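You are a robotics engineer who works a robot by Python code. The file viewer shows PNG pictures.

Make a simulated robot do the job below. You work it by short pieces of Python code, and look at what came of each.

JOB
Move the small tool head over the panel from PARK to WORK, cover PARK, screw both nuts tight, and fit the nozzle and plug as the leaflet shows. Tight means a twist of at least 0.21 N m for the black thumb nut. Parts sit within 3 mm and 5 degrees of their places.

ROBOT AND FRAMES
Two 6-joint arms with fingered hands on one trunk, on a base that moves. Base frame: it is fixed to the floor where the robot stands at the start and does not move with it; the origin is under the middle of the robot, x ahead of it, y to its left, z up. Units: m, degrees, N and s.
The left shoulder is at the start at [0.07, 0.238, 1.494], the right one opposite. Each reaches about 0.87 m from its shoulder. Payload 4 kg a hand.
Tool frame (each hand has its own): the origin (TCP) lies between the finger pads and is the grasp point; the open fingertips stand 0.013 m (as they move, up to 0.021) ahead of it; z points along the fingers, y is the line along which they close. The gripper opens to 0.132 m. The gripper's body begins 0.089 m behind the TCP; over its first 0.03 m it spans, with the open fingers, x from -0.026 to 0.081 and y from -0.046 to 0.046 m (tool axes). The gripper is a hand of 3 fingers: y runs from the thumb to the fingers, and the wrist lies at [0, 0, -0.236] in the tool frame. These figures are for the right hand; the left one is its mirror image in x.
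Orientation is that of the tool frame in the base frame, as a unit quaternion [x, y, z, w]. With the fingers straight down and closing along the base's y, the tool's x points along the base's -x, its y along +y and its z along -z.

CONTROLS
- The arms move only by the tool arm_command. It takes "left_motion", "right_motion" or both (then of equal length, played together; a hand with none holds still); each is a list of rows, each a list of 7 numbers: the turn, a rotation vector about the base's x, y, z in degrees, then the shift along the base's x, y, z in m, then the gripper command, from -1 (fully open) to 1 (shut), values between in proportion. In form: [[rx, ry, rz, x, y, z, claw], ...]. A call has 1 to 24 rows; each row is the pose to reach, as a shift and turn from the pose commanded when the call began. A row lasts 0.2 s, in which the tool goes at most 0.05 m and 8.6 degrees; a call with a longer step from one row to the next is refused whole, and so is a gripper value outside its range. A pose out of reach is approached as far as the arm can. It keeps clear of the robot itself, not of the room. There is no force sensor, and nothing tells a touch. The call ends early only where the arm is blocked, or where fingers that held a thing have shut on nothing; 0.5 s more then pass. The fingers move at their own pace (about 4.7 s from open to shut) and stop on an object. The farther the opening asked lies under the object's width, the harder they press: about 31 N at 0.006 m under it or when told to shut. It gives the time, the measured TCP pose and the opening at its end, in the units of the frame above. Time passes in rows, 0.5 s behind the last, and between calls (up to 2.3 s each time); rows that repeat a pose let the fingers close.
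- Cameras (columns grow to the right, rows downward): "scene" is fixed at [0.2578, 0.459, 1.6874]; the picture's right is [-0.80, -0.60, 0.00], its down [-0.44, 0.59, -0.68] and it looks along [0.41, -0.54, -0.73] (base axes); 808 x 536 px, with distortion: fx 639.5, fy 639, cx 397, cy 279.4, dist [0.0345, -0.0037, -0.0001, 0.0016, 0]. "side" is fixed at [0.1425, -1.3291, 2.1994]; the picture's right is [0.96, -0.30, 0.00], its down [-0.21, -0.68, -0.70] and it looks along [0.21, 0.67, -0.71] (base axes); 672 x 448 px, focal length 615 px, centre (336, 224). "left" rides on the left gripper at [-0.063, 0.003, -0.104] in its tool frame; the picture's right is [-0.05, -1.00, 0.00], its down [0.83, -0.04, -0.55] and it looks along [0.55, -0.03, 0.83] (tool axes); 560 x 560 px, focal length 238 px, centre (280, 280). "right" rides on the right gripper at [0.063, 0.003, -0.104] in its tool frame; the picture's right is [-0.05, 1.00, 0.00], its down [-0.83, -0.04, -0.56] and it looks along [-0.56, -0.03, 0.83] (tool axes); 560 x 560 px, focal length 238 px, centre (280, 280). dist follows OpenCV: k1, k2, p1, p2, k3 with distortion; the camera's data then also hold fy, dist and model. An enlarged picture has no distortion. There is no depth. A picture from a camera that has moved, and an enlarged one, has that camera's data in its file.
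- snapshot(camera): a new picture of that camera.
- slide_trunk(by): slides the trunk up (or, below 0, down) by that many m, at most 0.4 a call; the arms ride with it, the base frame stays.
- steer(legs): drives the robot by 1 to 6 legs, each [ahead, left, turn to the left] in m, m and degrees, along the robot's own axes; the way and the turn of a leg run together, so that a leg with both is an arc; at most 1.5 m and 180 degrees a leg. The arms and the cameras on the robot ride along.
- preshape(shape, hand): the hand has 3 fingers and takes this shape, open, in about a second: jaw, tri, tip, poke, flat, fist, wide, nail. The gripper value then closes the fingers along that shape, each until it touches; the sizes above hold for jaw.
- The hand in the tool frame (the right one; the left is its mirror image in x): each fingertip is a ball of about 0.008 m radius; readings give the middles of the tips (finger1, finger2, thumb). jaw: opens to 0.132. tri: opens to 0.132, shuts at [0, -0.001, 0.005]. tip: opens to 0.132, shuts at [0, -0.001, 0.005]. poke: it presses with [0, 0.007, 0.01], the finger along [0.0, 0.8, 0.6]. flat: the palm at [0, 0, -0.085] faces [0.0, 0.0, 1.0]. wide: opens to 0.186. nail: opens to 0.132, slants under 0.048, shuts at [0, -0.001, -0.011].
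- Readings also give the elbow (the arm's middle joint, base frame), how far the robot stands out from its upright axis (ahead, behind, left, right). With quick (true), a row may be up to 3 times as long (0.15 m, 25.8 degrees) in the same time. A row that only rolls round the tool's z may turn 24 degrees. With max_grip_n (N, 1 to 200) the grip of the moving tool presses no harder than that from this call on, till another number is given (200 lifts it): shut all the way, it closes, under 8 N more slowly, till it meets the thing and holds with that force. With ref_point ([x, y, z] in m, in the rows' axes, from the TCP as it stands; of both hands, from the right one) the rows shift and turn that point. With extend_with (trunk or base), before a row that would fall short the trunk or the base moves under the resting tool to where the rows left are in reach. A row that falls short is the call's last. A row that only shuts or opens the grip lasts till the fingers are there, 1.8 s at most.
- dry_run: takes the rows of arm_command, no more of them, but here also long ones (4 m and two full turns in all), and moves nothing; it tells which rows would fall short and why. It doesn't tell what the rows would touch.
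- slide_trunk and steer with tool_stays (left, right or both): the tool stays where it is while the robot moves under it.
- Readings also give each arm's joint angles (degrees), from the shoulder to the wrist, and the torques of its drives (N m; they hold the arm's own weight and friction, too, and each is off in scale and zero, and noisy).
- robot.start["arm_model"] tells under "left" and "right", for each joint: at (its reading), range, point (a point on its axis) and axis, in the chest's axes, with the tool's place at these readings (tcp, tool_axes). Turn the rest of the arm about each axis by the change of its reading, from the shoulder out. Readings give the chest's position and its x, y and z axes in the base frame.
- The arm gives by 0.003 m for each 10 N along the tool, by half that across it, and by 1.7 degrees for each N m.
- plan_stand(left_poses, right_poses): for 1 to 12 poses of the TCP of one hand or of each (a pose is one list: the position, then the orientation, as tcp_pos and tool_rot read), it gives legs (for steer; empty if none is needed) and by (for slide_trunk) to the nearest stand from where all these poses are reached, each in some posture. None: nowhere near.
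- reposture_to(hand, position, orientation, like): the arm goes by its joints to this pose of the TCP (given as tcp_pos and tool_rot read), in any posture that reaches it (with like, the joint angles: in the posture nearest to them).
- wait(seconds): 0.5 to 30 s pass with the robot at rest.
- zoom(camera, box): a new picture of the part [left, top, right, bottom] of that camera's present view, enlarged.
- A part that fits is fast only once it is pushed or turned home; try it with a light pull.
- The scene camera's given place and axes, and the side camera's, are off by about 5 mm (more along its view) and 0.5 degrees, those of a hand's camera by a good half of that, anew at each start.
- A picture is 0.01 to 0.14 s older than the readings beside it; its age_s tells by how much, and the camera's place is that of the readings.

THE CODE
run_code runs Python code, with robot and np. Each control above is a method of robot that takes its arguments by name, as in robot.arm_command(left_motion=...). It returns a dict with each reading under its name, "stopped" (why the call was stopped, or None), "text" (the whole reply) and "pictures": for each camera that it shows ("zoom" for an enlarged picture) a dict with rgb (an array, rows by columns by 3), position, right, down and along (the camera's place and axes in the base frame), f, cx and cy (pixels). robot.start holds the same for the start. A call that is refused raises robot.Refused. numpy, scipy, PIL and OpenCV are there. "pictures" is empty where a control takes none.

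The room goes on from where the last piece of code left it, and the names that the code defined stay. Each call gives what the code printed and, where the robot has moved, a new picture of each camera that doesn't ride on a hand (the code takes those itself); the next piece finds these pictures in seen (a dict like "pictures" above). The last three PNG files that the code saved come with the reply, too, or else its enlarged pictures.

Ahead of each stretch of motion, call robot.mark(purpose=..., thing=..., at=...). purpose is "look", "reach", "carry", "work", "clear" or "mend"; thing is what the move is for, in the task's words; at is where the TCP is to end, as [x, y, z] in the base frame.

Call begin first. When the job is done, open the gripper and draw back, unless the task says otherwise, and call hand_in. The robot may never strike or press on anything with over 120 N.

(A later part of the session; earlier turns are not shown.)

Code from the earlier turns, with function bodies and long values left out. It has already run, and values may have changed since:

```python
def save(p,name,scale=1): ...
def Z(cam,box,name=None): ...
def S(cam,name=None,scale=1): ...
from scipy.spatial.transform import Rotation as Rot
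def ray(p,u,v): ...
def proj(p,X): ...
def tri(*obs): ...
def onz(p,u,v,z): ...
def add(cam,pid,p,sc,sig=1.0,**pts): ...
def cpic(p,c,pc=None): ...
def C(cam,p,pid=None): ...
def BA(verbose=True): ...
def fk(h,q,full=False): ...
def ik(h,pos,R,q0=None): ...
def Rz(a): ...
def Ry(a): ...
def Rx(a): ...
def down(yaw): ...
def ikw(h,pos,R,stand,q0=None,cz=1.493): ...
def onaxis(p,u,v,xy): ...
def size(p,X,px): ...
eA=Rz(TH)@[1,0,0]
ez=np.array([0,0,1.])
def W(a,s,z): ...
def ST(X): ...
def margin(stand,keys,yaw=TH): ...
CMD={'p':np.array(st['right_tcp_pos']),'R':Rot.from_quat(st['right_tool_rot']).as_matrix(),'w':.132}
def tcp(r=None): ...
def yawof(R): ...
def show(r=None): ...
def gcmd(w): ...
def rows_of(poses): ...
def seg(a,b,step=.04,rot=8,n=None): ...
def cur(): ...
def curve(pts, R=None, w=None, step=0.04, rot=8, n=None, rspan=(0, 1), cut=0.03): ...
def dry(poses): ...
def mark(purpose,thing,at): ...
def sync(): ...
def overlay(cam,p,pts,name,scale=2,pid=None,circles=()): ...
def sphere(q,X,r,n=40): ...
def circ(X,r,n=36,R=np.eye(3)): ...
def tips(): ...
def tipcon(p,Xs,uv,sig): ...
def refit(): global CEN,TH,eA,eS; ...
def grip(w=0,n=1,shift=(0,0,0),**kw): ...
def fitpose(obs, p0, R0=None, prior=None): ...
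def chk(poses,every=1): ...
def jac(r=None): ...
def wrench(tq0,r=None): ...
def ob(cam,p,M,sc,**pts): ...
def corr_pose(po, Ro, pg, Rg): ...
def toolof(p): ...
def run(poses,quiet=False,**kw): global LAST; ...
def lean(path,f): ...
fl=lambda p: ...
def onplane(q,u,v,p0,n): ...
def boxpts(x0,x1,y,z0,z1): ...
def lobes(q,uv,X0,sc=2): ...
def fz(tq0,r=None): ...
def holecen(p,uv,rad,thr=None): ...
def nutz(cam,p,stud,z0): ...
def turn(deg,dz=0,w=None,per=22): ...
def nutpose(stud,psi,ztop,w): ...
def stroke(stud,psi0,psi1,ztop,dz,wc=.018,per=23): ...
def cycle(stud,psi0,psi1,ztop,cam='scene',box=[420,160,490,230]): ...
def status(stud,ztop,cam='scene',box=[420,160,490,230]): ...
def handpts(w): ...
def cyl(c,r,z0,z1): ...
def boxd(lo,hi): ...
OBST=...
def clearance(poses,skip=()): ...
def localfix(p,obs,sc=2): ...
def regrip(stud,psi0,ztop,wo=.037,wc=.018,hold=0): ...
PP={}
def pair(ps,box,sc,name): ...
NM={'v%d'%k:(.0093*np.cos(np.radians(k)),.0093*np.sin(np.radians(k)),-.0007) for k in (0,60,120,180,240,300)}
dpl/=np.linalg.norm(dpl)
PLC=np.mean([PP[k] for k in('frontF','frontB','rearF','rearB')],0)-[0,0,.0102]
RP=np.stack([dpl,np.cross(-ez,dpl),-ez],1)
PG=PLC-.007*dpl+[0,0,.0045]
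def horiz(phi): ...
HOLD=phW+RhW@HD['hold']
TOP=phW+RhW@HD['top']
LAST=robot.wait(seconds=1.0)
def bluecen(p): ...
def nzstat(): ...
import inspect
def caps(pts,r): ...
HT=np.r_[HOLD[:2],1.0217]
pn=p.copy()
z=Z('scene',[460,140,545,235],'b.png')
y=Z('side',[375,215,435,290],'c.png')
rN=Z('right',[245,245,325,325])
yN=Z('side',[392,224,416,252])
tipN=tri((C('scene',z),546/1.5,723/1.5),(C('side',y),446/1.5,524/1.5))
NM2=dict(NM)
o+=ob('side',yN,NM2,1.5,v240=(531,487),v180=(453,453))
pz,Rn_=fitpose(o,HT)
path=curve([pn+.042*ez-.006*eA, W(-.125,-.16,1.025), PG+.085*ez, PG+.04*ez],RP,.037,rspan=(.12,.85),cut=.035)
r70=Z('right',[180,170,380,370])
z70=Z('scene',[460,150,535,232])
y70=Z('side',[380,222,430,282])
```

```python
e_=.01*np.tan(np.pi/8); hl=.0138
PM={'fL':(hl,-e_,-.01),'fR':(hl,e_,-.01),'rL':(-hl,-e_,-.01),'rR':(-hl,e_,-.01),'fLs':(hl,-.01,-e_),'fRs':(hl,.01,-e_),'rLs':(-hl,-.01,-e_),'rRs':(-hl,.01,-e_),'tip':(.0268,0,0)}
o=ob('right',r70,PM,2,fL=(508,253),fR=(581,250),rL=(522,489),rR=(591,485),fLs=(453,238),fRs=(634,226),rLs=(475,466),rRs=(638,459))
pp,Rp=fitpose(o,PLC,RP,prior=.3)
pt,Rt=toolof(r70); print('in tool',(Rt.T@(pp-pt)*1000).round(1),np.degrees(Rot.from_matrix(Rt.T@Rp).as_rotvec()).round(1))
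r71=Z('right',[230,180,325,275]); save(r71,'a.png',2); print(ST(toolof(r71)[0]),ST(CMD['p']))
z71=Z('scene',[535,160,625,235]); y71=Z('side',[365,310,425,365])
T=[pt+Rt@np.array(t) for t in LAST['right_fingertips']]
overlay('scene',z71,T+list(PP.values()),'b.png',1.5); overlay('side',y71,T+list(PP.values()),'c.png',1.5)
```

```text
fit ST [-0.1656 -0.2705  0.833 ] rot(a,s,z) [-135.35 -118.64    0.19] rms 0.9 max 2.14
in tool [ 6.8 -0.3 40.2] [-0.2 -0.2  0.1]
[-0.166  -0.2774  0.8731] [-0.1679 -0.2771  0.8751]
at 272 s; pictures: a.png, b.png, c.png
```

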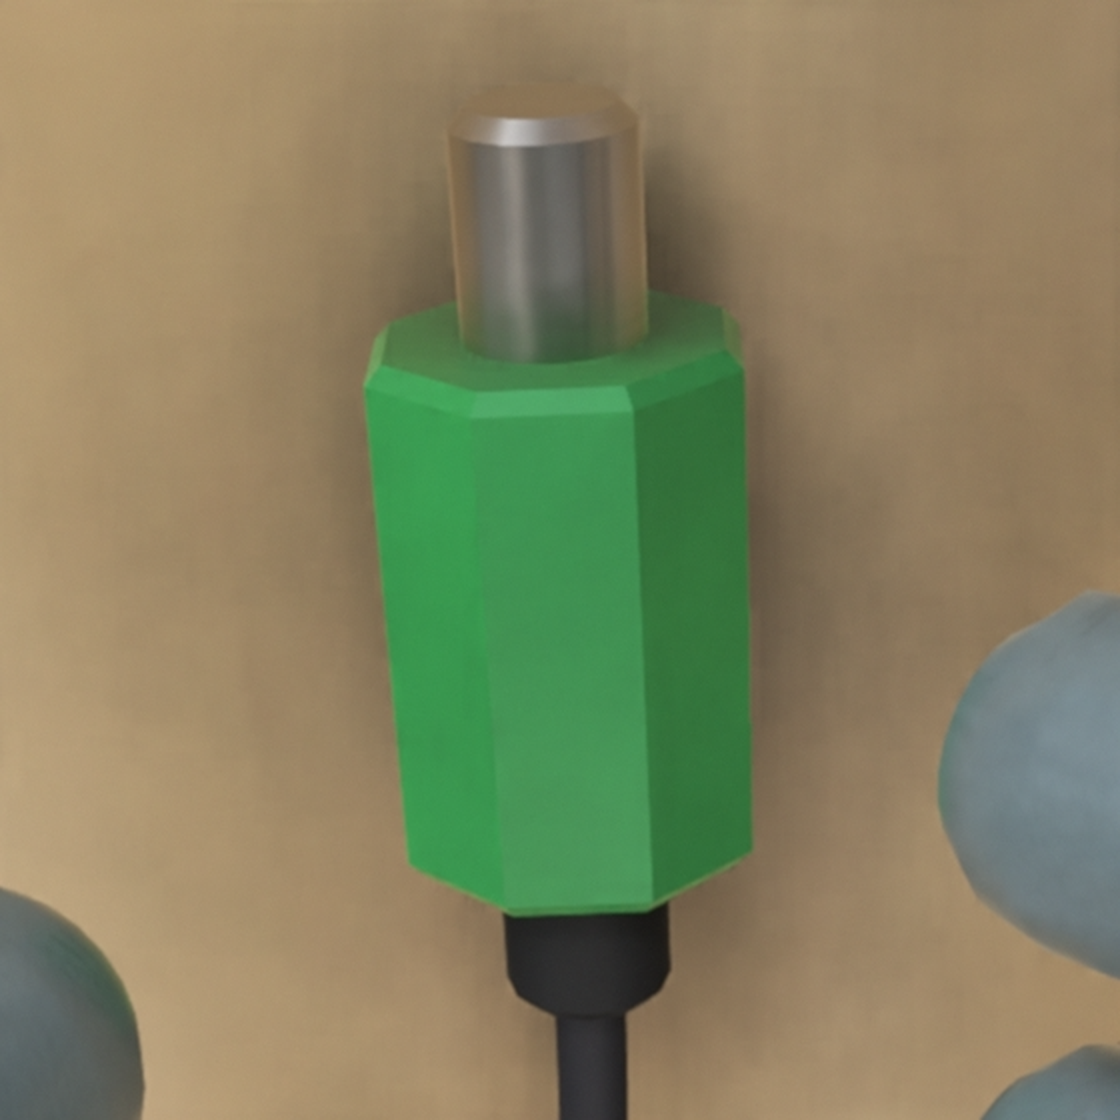

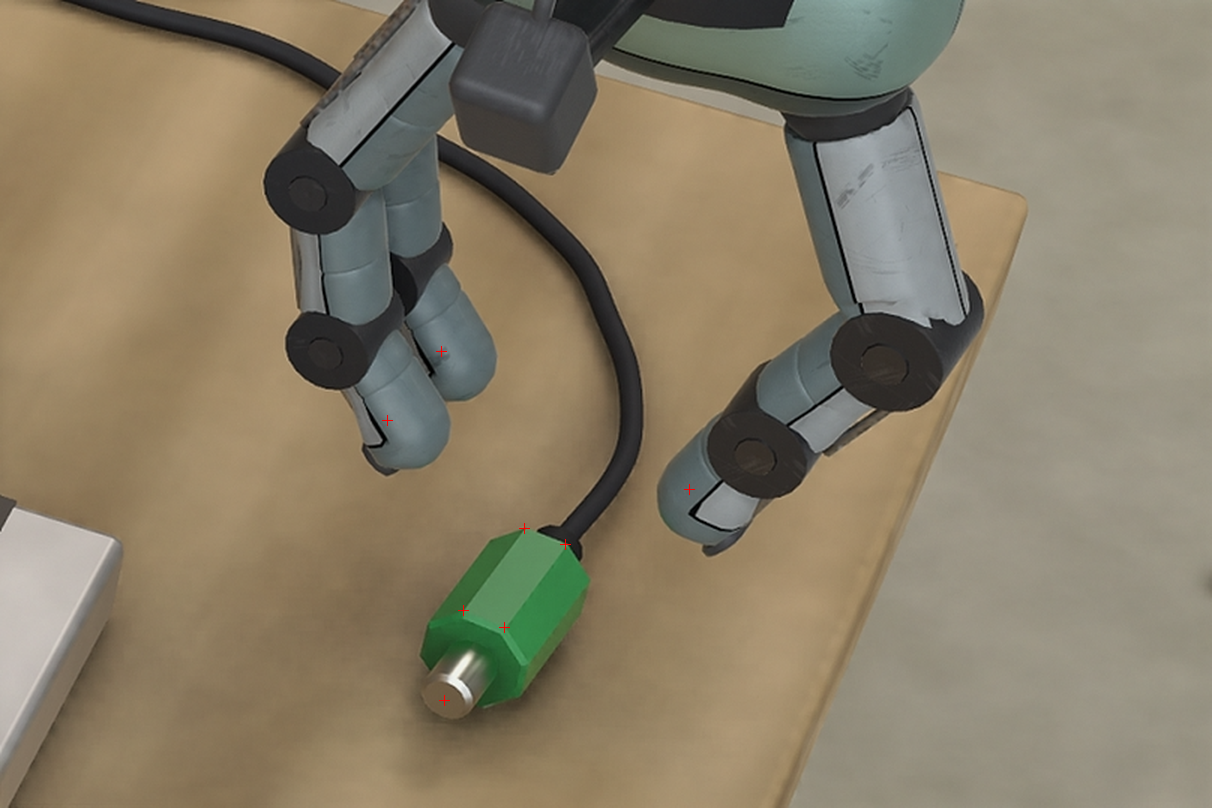

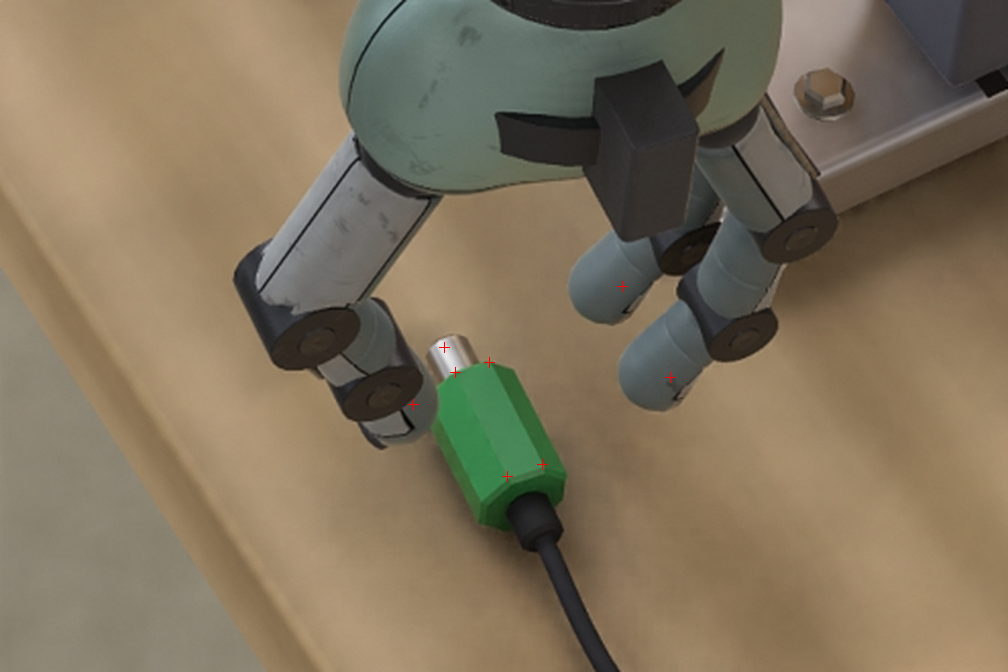

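```python
pt,Rt=tcp()
G=pt+.001*dpl+.0003*RP[:,1]; G[2]=.8365
run(curve([G],RP,.034,step=.012))
r72=Z('right',[200,190,360,350]); save(r72,'a.png',2); print(ST(toolof(r72)[0]))
z72=Z('scene',[535,175,615,245]); y72=Z('side',[365,315,425,370]); save(z72,'b.png',1.5); save(y72,'c.png',1.5)
```

```text
t 273.3 stop None tcp [ 0.5538 -0.5212  0.8356] ST [-0.17   -0.2737  0.8356] yaw -86.84 err mm [-1.9  1.1 -0.9] deg [-0.01  0.49  0.3 ] w 0.0342
  q [-7.9, 39.2, 0.0, 61.9, 45.7, -61.4, 9.7] tq [3.45, 10.38, 0.21, 3.33, 0.02, -0.05, 0.07] tips [[0.0116, 0.0242, 0.0051], [-0.0125, 0.0252, 0.0054], [0.0006, -0.0263, 0.004]]
[-0.1693 -0.2749  0.8363]
at 273 s; pictures: scene, side, a.png, b.png, c.png
```

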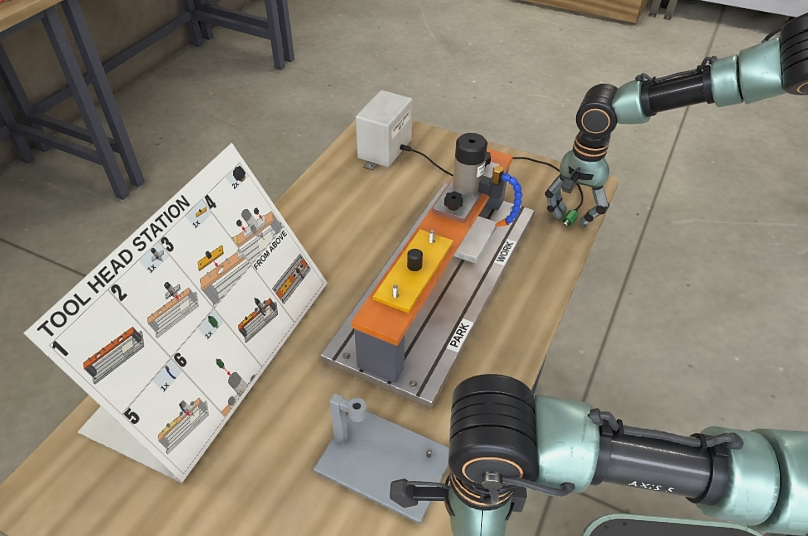

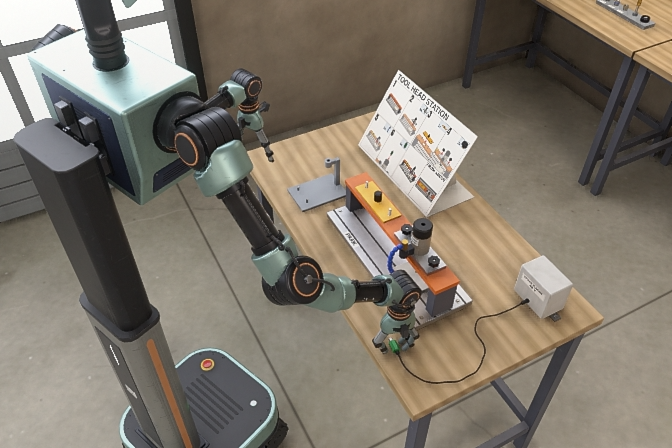

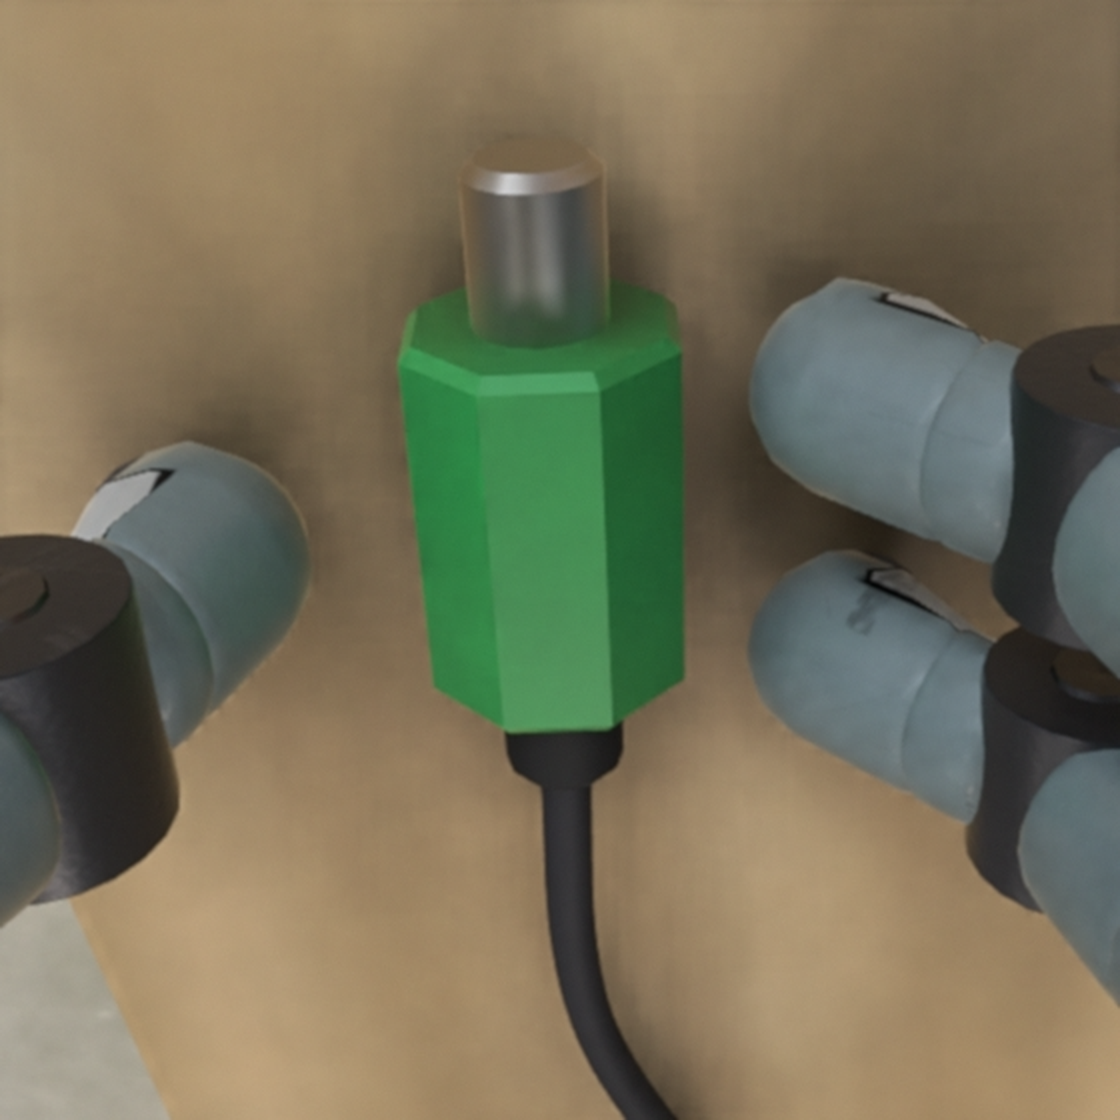

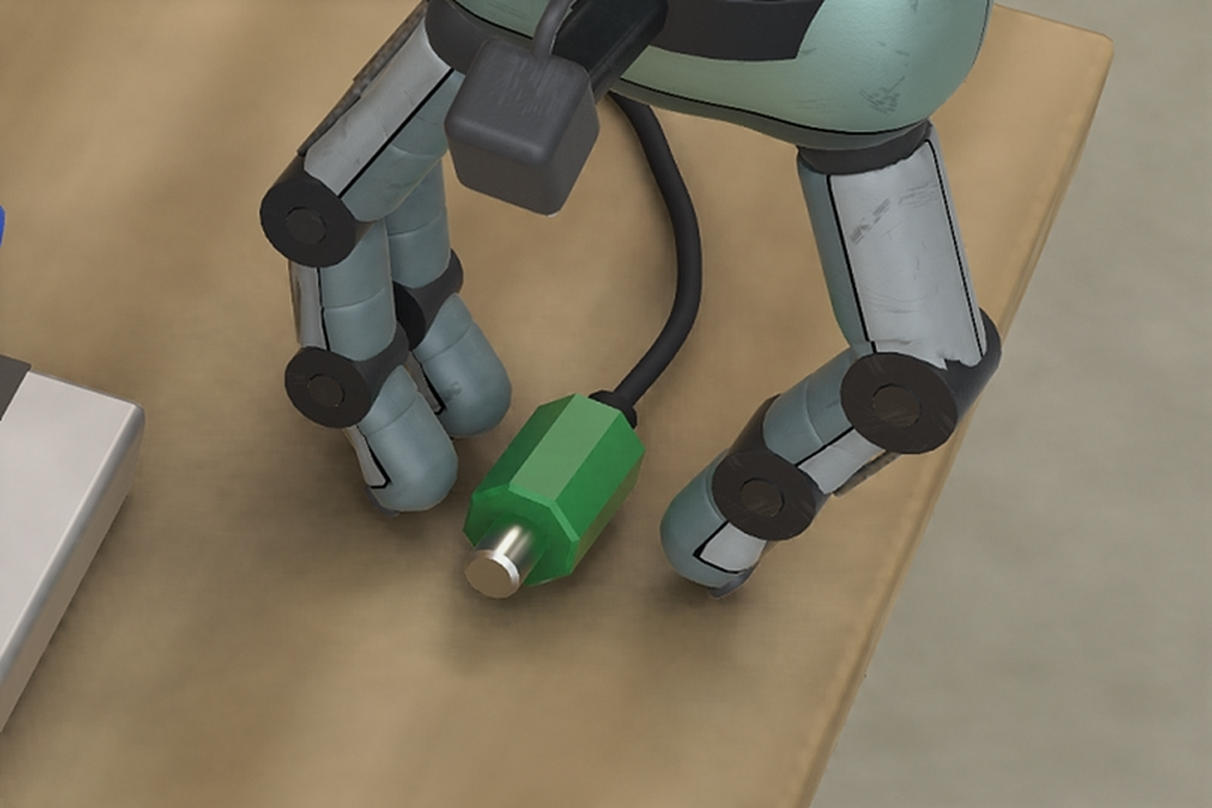

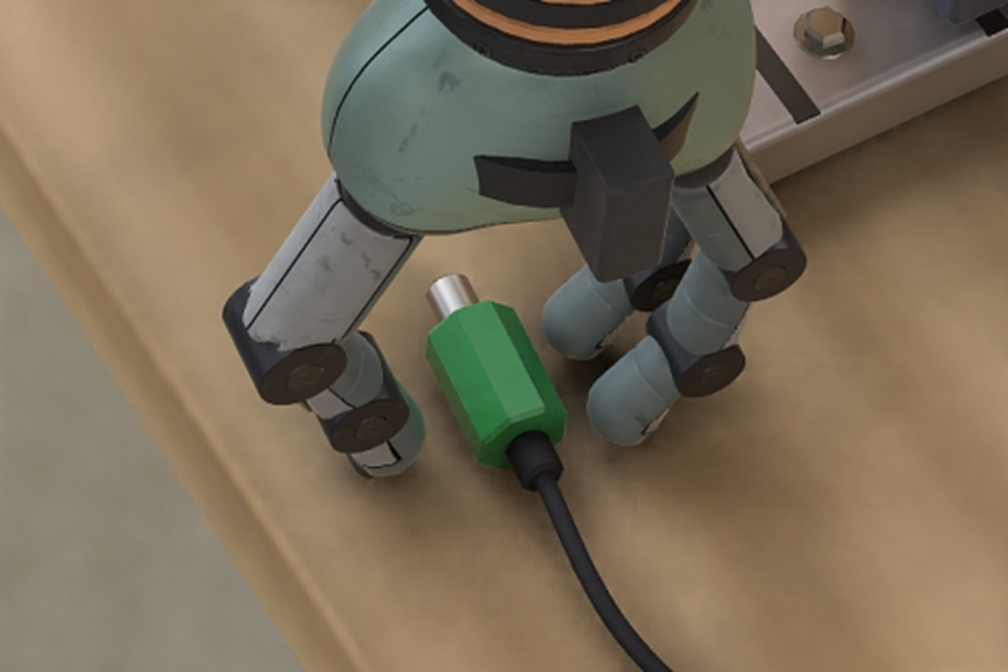

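```python
def plugfit(r,sc=2,prior=None,R0=None,**uv):
    pt,Rt=toolof(r); o=ob('right',r,PM,sc,**uv)
    pp,Rp=fitpose(o,pt+Rt@[.005,0,.005],Rt if R0 is None else R0,prior=prior)
    print('in tool',(Rt.T@(pp-pt)*1000).round(1),np.degrees(Rot.from_matrix(Rt.T@Rp).as_rotvec()).round(1)); return Rt.T@(pp-pt),Rt.T@Rp
pi_,Ri_=plugfit(r72,prior=.3,R0=RP,fL=(478,397),fR=(599,392),rL=(503,727),rR=(612,723),fLs=(398,366),fRs=(683,351),rLs=(434,686),rRs=(685,677))
print(LAST['right_fingertips'])
pt,Rt=toolof(r72); overlay('right',r72,[pt+Rt@np.array(t) for t in LAST['right_fingertips']]+[pt+Rt@(pi_+Ri_@np.array(v)) for v in list(PM.values())+[(hl,.01,0),(-hl,.01,0),(hl,-.01,0),(-hl,-.01,0)]],'a.png',2)
```

```text
fit ST [-0.1689 -0.2712  0.8318] rot(a,s,z) [135.42 118.47  -0.19] rms 0.43 max 0.83
in tool [ 3.7 -0.1  4.5] [-0.3 -0.3  0.2]
[[0.0116, 0.0242, 0.0051], [-0.0125, 0.0252, 0.0054], [0.0006, -0.0263, 0.004]]
at 273 s; pictures: a.png
```

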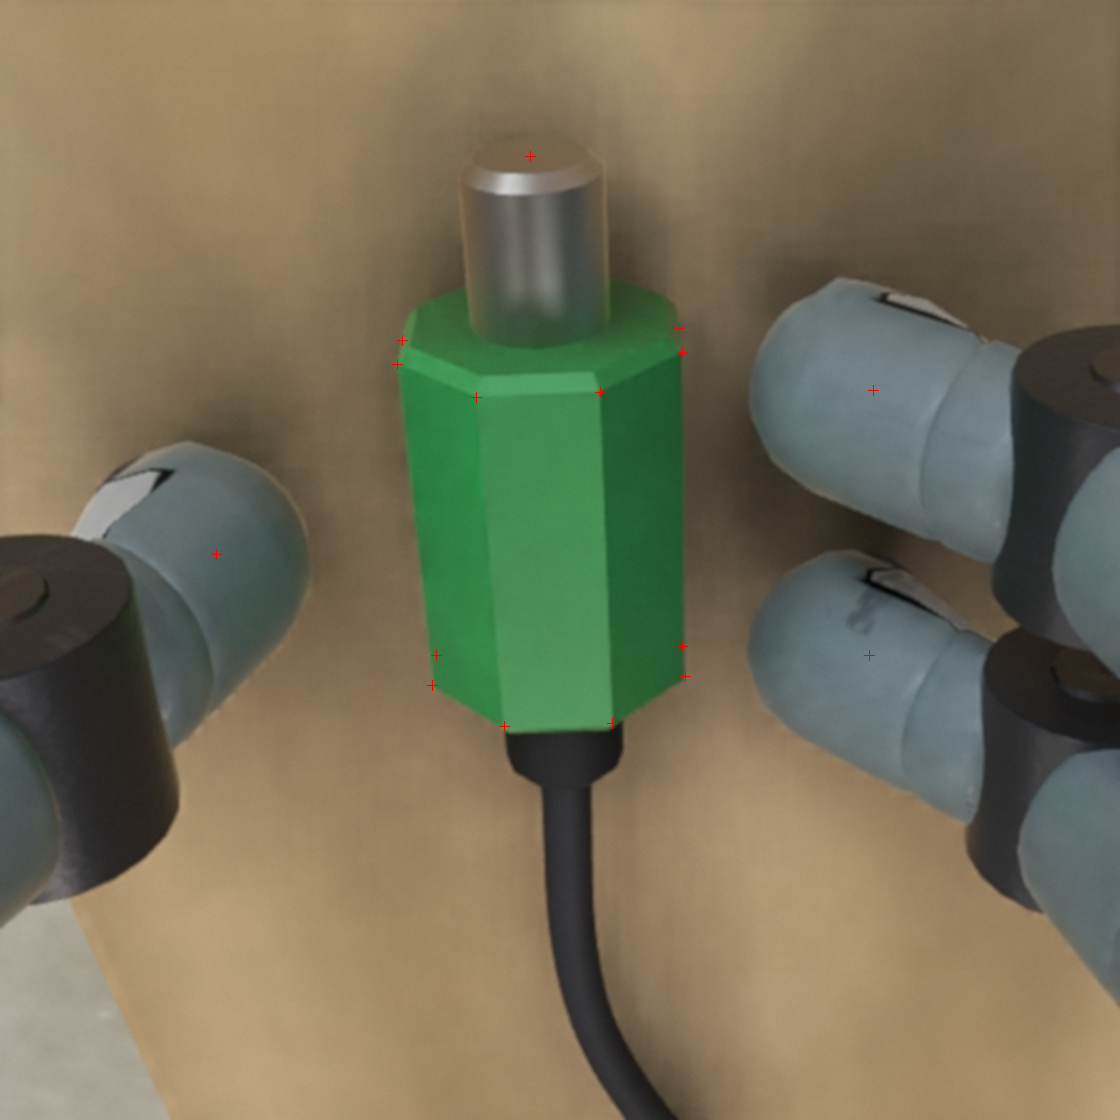

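```python
p,R,w=cur(); G2=p-.0012*dpl
run([(G2,R,.011)]+[(G2,R,.011)]*3)
r73=Z('right',[200,190,360,350]); save(r73,'a.png',2); print(ST(toolof(r73)[0]))
z73=Z('scene',[535,175,615,245]); y73=Z('side',[365,315,425,370]); save(z73,'b.png',1.5); save(y73,'c.png',1.5)
```

```text
t 274.5 stop None tcp [ 0.5554 -0.5221  0.8355] ST [-0.1686 -0.2748  0.8355] yaw -86.84 err mm [-0.4  1.4 -1. ] deg [-0.01  0.49  0.3 ] w 0.0192
  q [-7.9, 39.3, 0.0, 61.7, 45.8, -61.3, 9.5] tq [4.54, 9.89, 0.32, 2.71, 0.02, 0.06, -0.02] tips [[0.0123, 0.0159, 0.0047], [-0.0115, 0.0161, 0.0033], [0.0006, -0.0153, 0.0022]]
[-0.1679 -0.2754  0.8372]
at 274 s; pictures: scene, side, a.png, b.png, c.png
```

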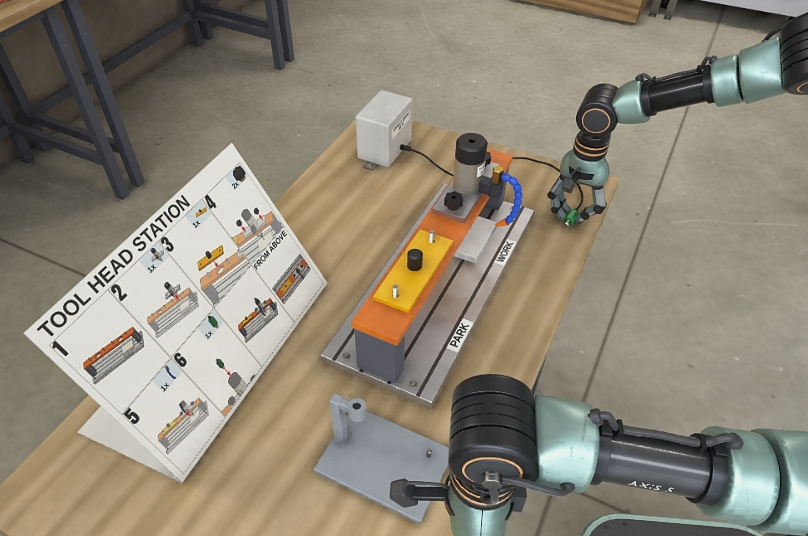

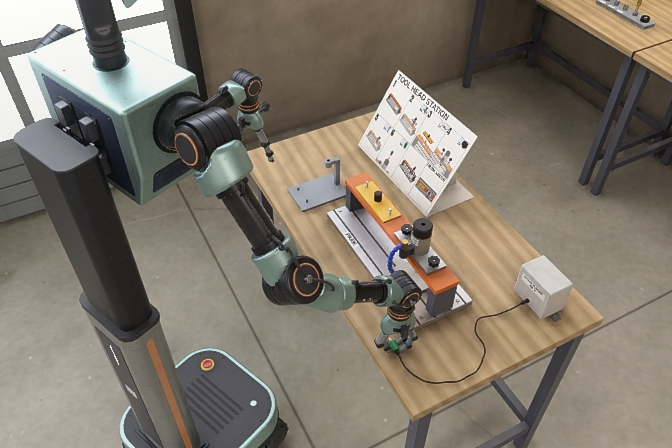

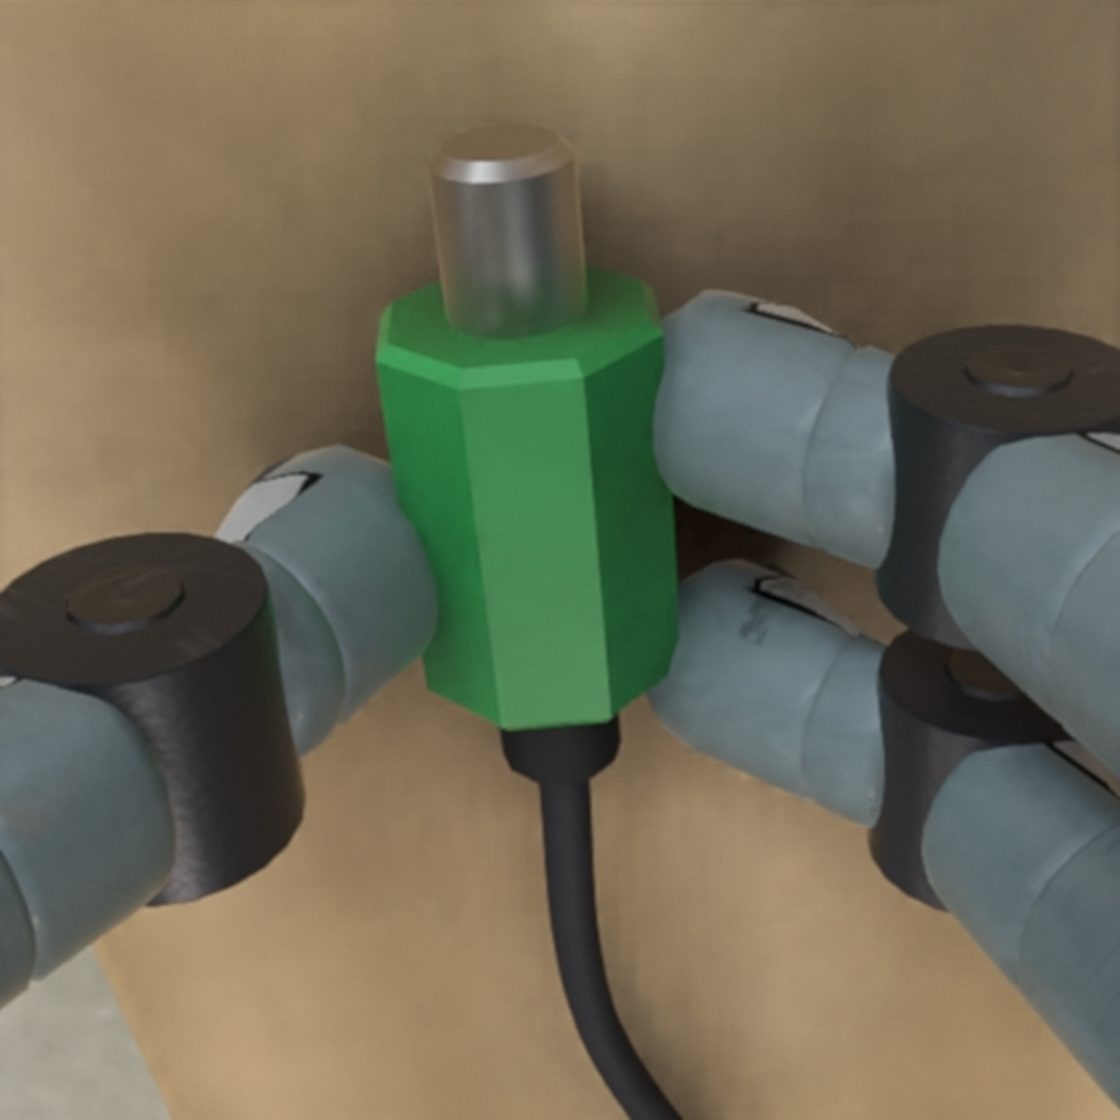

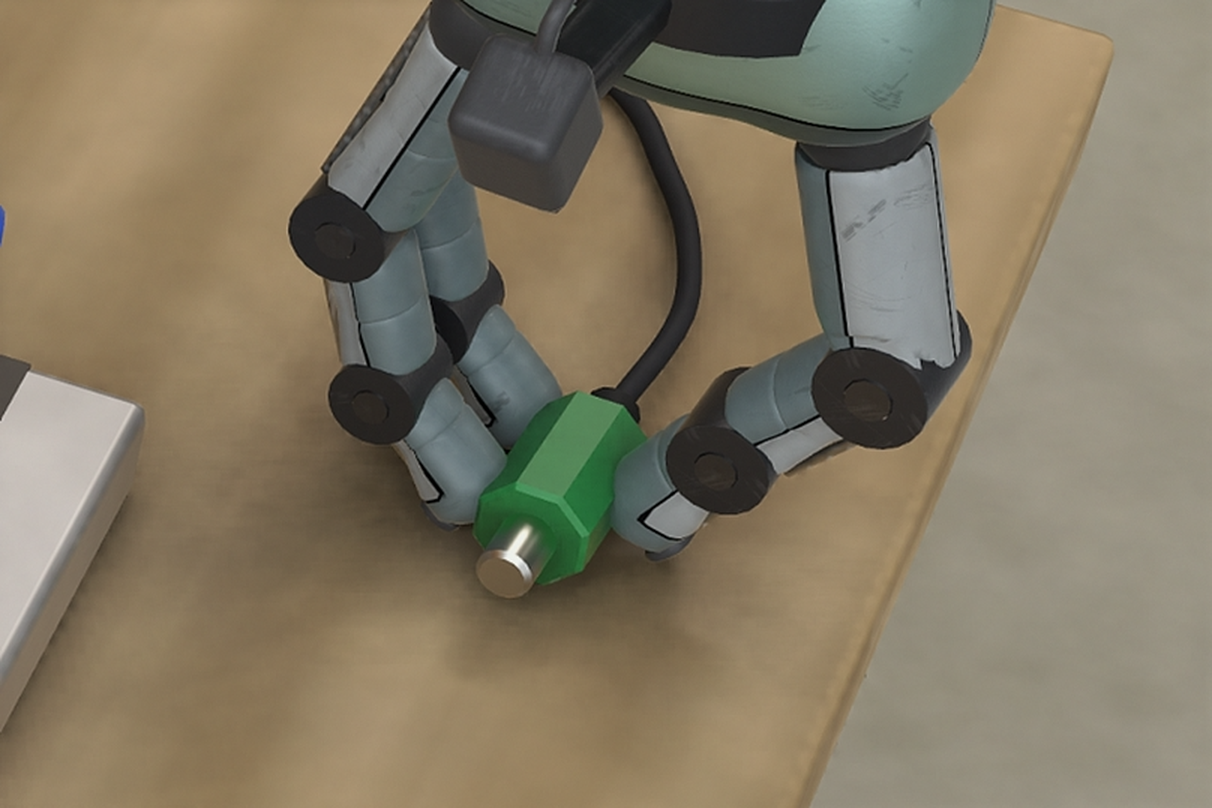

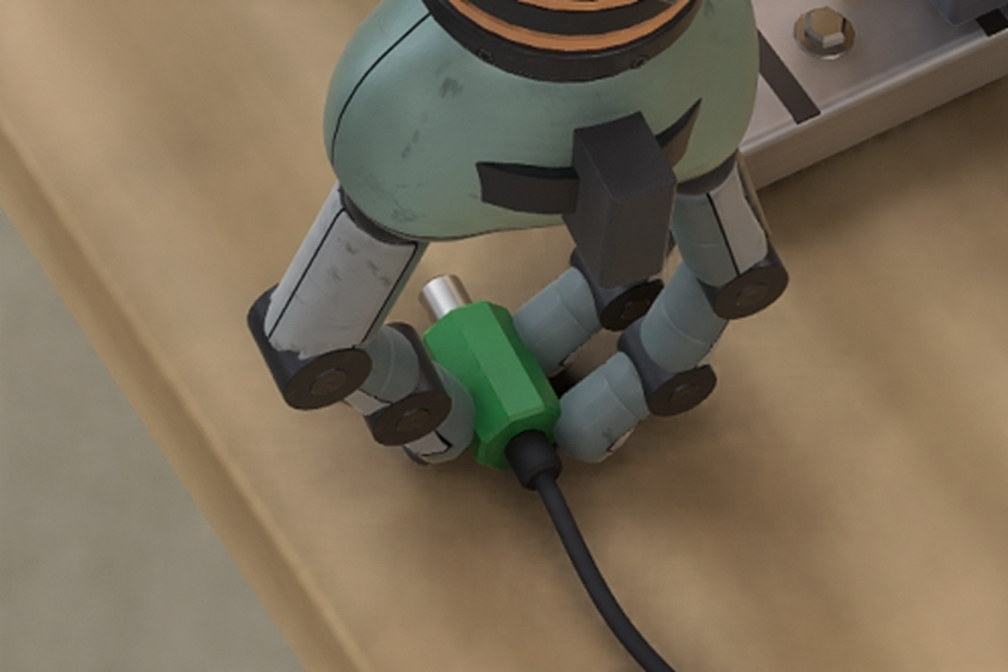

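```python
pi_,Ri_=plugfit(r73,fL=(460,390),fR=(583,377),rL=(501,725),rR=(610,716),fLs=(376,363),fRs=(662,331),rLs=(427,688))
def tool_for(ptip,Rw,pi,Ri):
    # tool pose that puts the plug's tip at ptip with the plug's axes Rw
    Rt=Rw@Ri.T; return ptip-Rw@np.array(PM['tip'])-Rt@pi,Rt
PH,RH=tool_for(TOP+.012*ez,horiz(-30),pi_,Ri_); print(ST(PH),np.degrees(np.linalg.norm(Rot.from_matrix(RH@RP.T).as_rotvec())))
OBST['beam2']=lambda P:(lambda Q:np.linalg.norm(np.maximum(np.abs(Q-[0,0,.89])-[.04,.255,.066],0),axis=1))(np.array([ST(x) for x in P]))
path=curve([G2+.05*ez,W(-.12,-.24,1.04),W(-.04,-.155,1.122),PH+.012*ez,PH],RH,None,step=.03,rspan=(.08,.85),cut=.04)
print(len(path)); clearance(path); chk(path,1); dry(path)
r74=Z('right',[200,190,360,350]); pair([r73,r74],(100,30,460,430),2,'a.png')
```

```text
fit ST [-0.1685 -0.2705  0.8336] rot(a,s,z) [-131.8  -119.48    4.39] rms 0.59 max 1.48
in tool [ 4.8 -1.2  3.7] [ 3.  -1.  -1.9]
[-0.0019 -0.1069  1.1055] 107.8857902900232
22
{}
0 [-0.1684 -0.2763  0.8474] [ -9.  41.   0.  65.  47. -62.  11.] 0.0
1 [-0.1684 -0.2763  0.8607] [-11.  43.   0.  68.  48. -63.  14.] 0.0
2 [-0.1677 -0.2758  0.8761] [-14.  45.   0.  73.  47. -64.  17.] 0.0
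3 [-0.1653 -0.2739  0.8932] [-17.  46.   0.  81.  41. -65.  22.] 0.0
4 [-0.1606 -0.2704  0.9113] [-20.  46.   0.  88.  34. -67.  26.] 0.0
5 [-0.1546 -0.2659  0.9303] [-21.  46.   0.  93.  26. -69.  28.] 0.0
6 [-0.1483 -0.2612  0.9504] [-22.  45.   0.  99.  18. -73.  29.] 0.0
7 [-0.1416 -0.2562  0.9715] [-23.  43.   0. 103.   9. -76.  29.] 0.0
8 [-0.1348 -0.2511  0.9932] [-23.  41.   0. 107.  -0. -78.  26.] 0.0
9 [-0.1274 -0.2453  1.015 ] [-24.  38.   0. 110. -10. -80.  23.] 0.0
10 [-0.1179 -0.2368  1.0354] [-23.  34.   0. 112. -20. -79.  18.] 0.0
11 [-0.1063 -0.2253  1.0529] [-22.  29.   0. 112. -30. -77.  12.] 0.0
12 [-0.0933 -0.2116  1.0674] [-21.  24.   0. 111. -41. -72.   8.] 0.0
13 [-0.0802 -0.1977  1.0808] [-20.  20.   0. 109. -50. -67.   6.] 0.0
14 [-0.0675 -0.1842  1.0938] [-19.  17.   0. 107. -59. -62.   5.] 0.0
15 [-0.0553 -0.1713  1.1061] [-18.  15.   0. 105. -67. -58.   5.] 0.0
16 [-0.0431 -0.1577  1.1152] [-17.  14.   0. 102. -75. -54.   7.] 0.0
17 [-0.0312 -0.1436  1.1195] [-15.  12.   0.  99. -81. -51.   8.] 0.0
18 [-0.0203 -0.1301  1.1197] [-12.  10.   0.  97. -83. -51.   7.] 0.0
19 [-0.0107 -0.118   1.1186] [ -9.   9.   0.  95. -84. -50.   7.] 0.0
20 [-0.0028 -0.108   1.1161] [ -7.   7.   0.  93. -86. -50.   7.] 0.0
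21 [-0.0019 -0.1069  1.1055] [ -7.   7.   0.  90. -88. -49.  10.] 0.0
every row is in reach
right fingertips at the last pose, as now bent (base frame): [[0.697, -0.311, 1.093], [0.696, -0.311, 1.117], [0.686, -0.34, 1.104]]
at 274 s; pictures: scene, side, a.png
```

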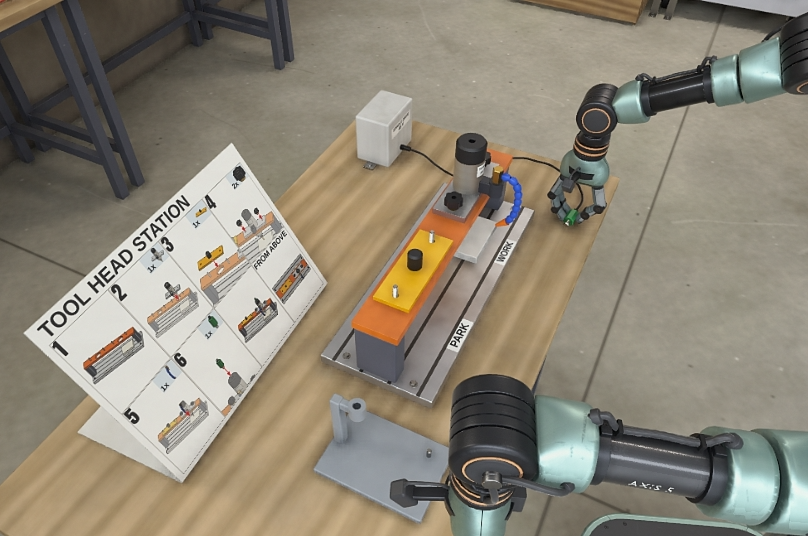

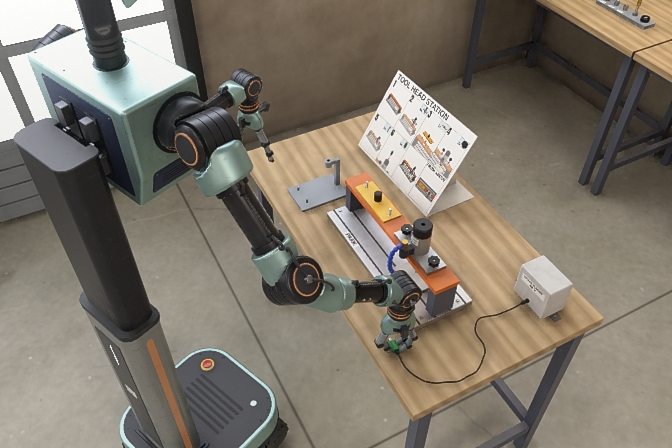

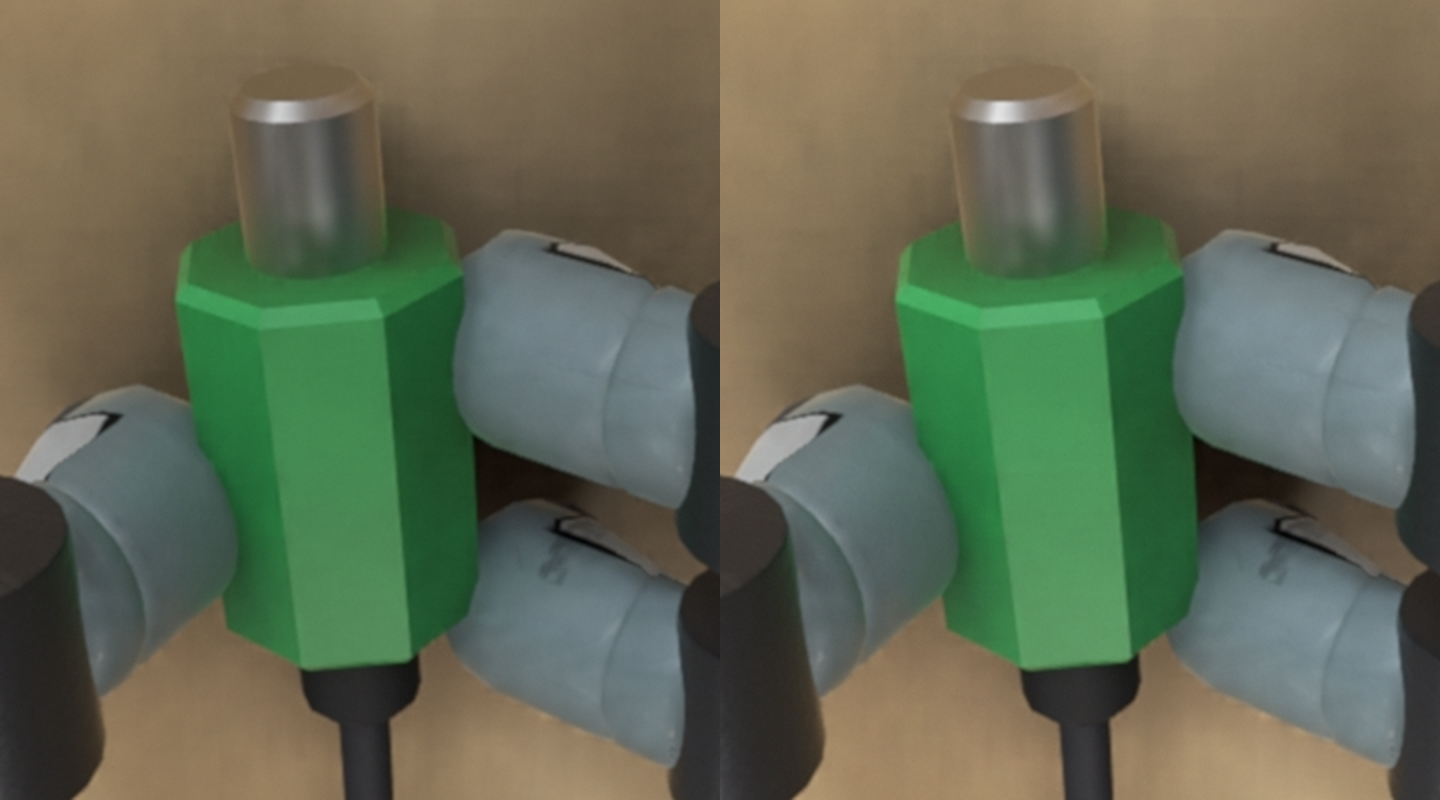

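```python
path=curve([G2+.05*ez,W(-.12,-.24,1.045),W(-.04,-.155,1.124),PH+.014*ez,PH],RH,None,n=24,rspan=(.08,.85),cut=.04)
mark('carry','plug',PH-.024*ez)
run(path)
r75=Z('right',[190,140,370,320]); save(r75,'a.png',2); print(ST(toolof(r75)[0]))
z75=Z('scene',[425,80,535,175]); y75=Z('side',[395,185,455,245]); save(z75,'b.png',1.5); save(y75,'c.png',1.5)
```

```text
t 280.2 stop None tcp [ 0.688  -0.3238  1.1038] ST [-0.002  -0.104   1.1038] yaw -73.69 err mm [-0.6  2.8 -1.7] deg [ 0.13  0.28 -0.39] w 0.0186
  q [-7.0, 6.6, 0.0, 90.7, -87.2, -49.7, 9.4] tq [5.47, 2.48, 0.19, 6.54, -0.65, -0.19, -0.01] tips [[0.012, 0.0151, 0.0043], [-0.0115, 0.0161, 0.0033], [0.0006, -0.0153, 0.0022]]
[-0.0016 -0.1017  1.1045]
at 280 s; pictures: scene, side, a.png, b.png, c.png
```

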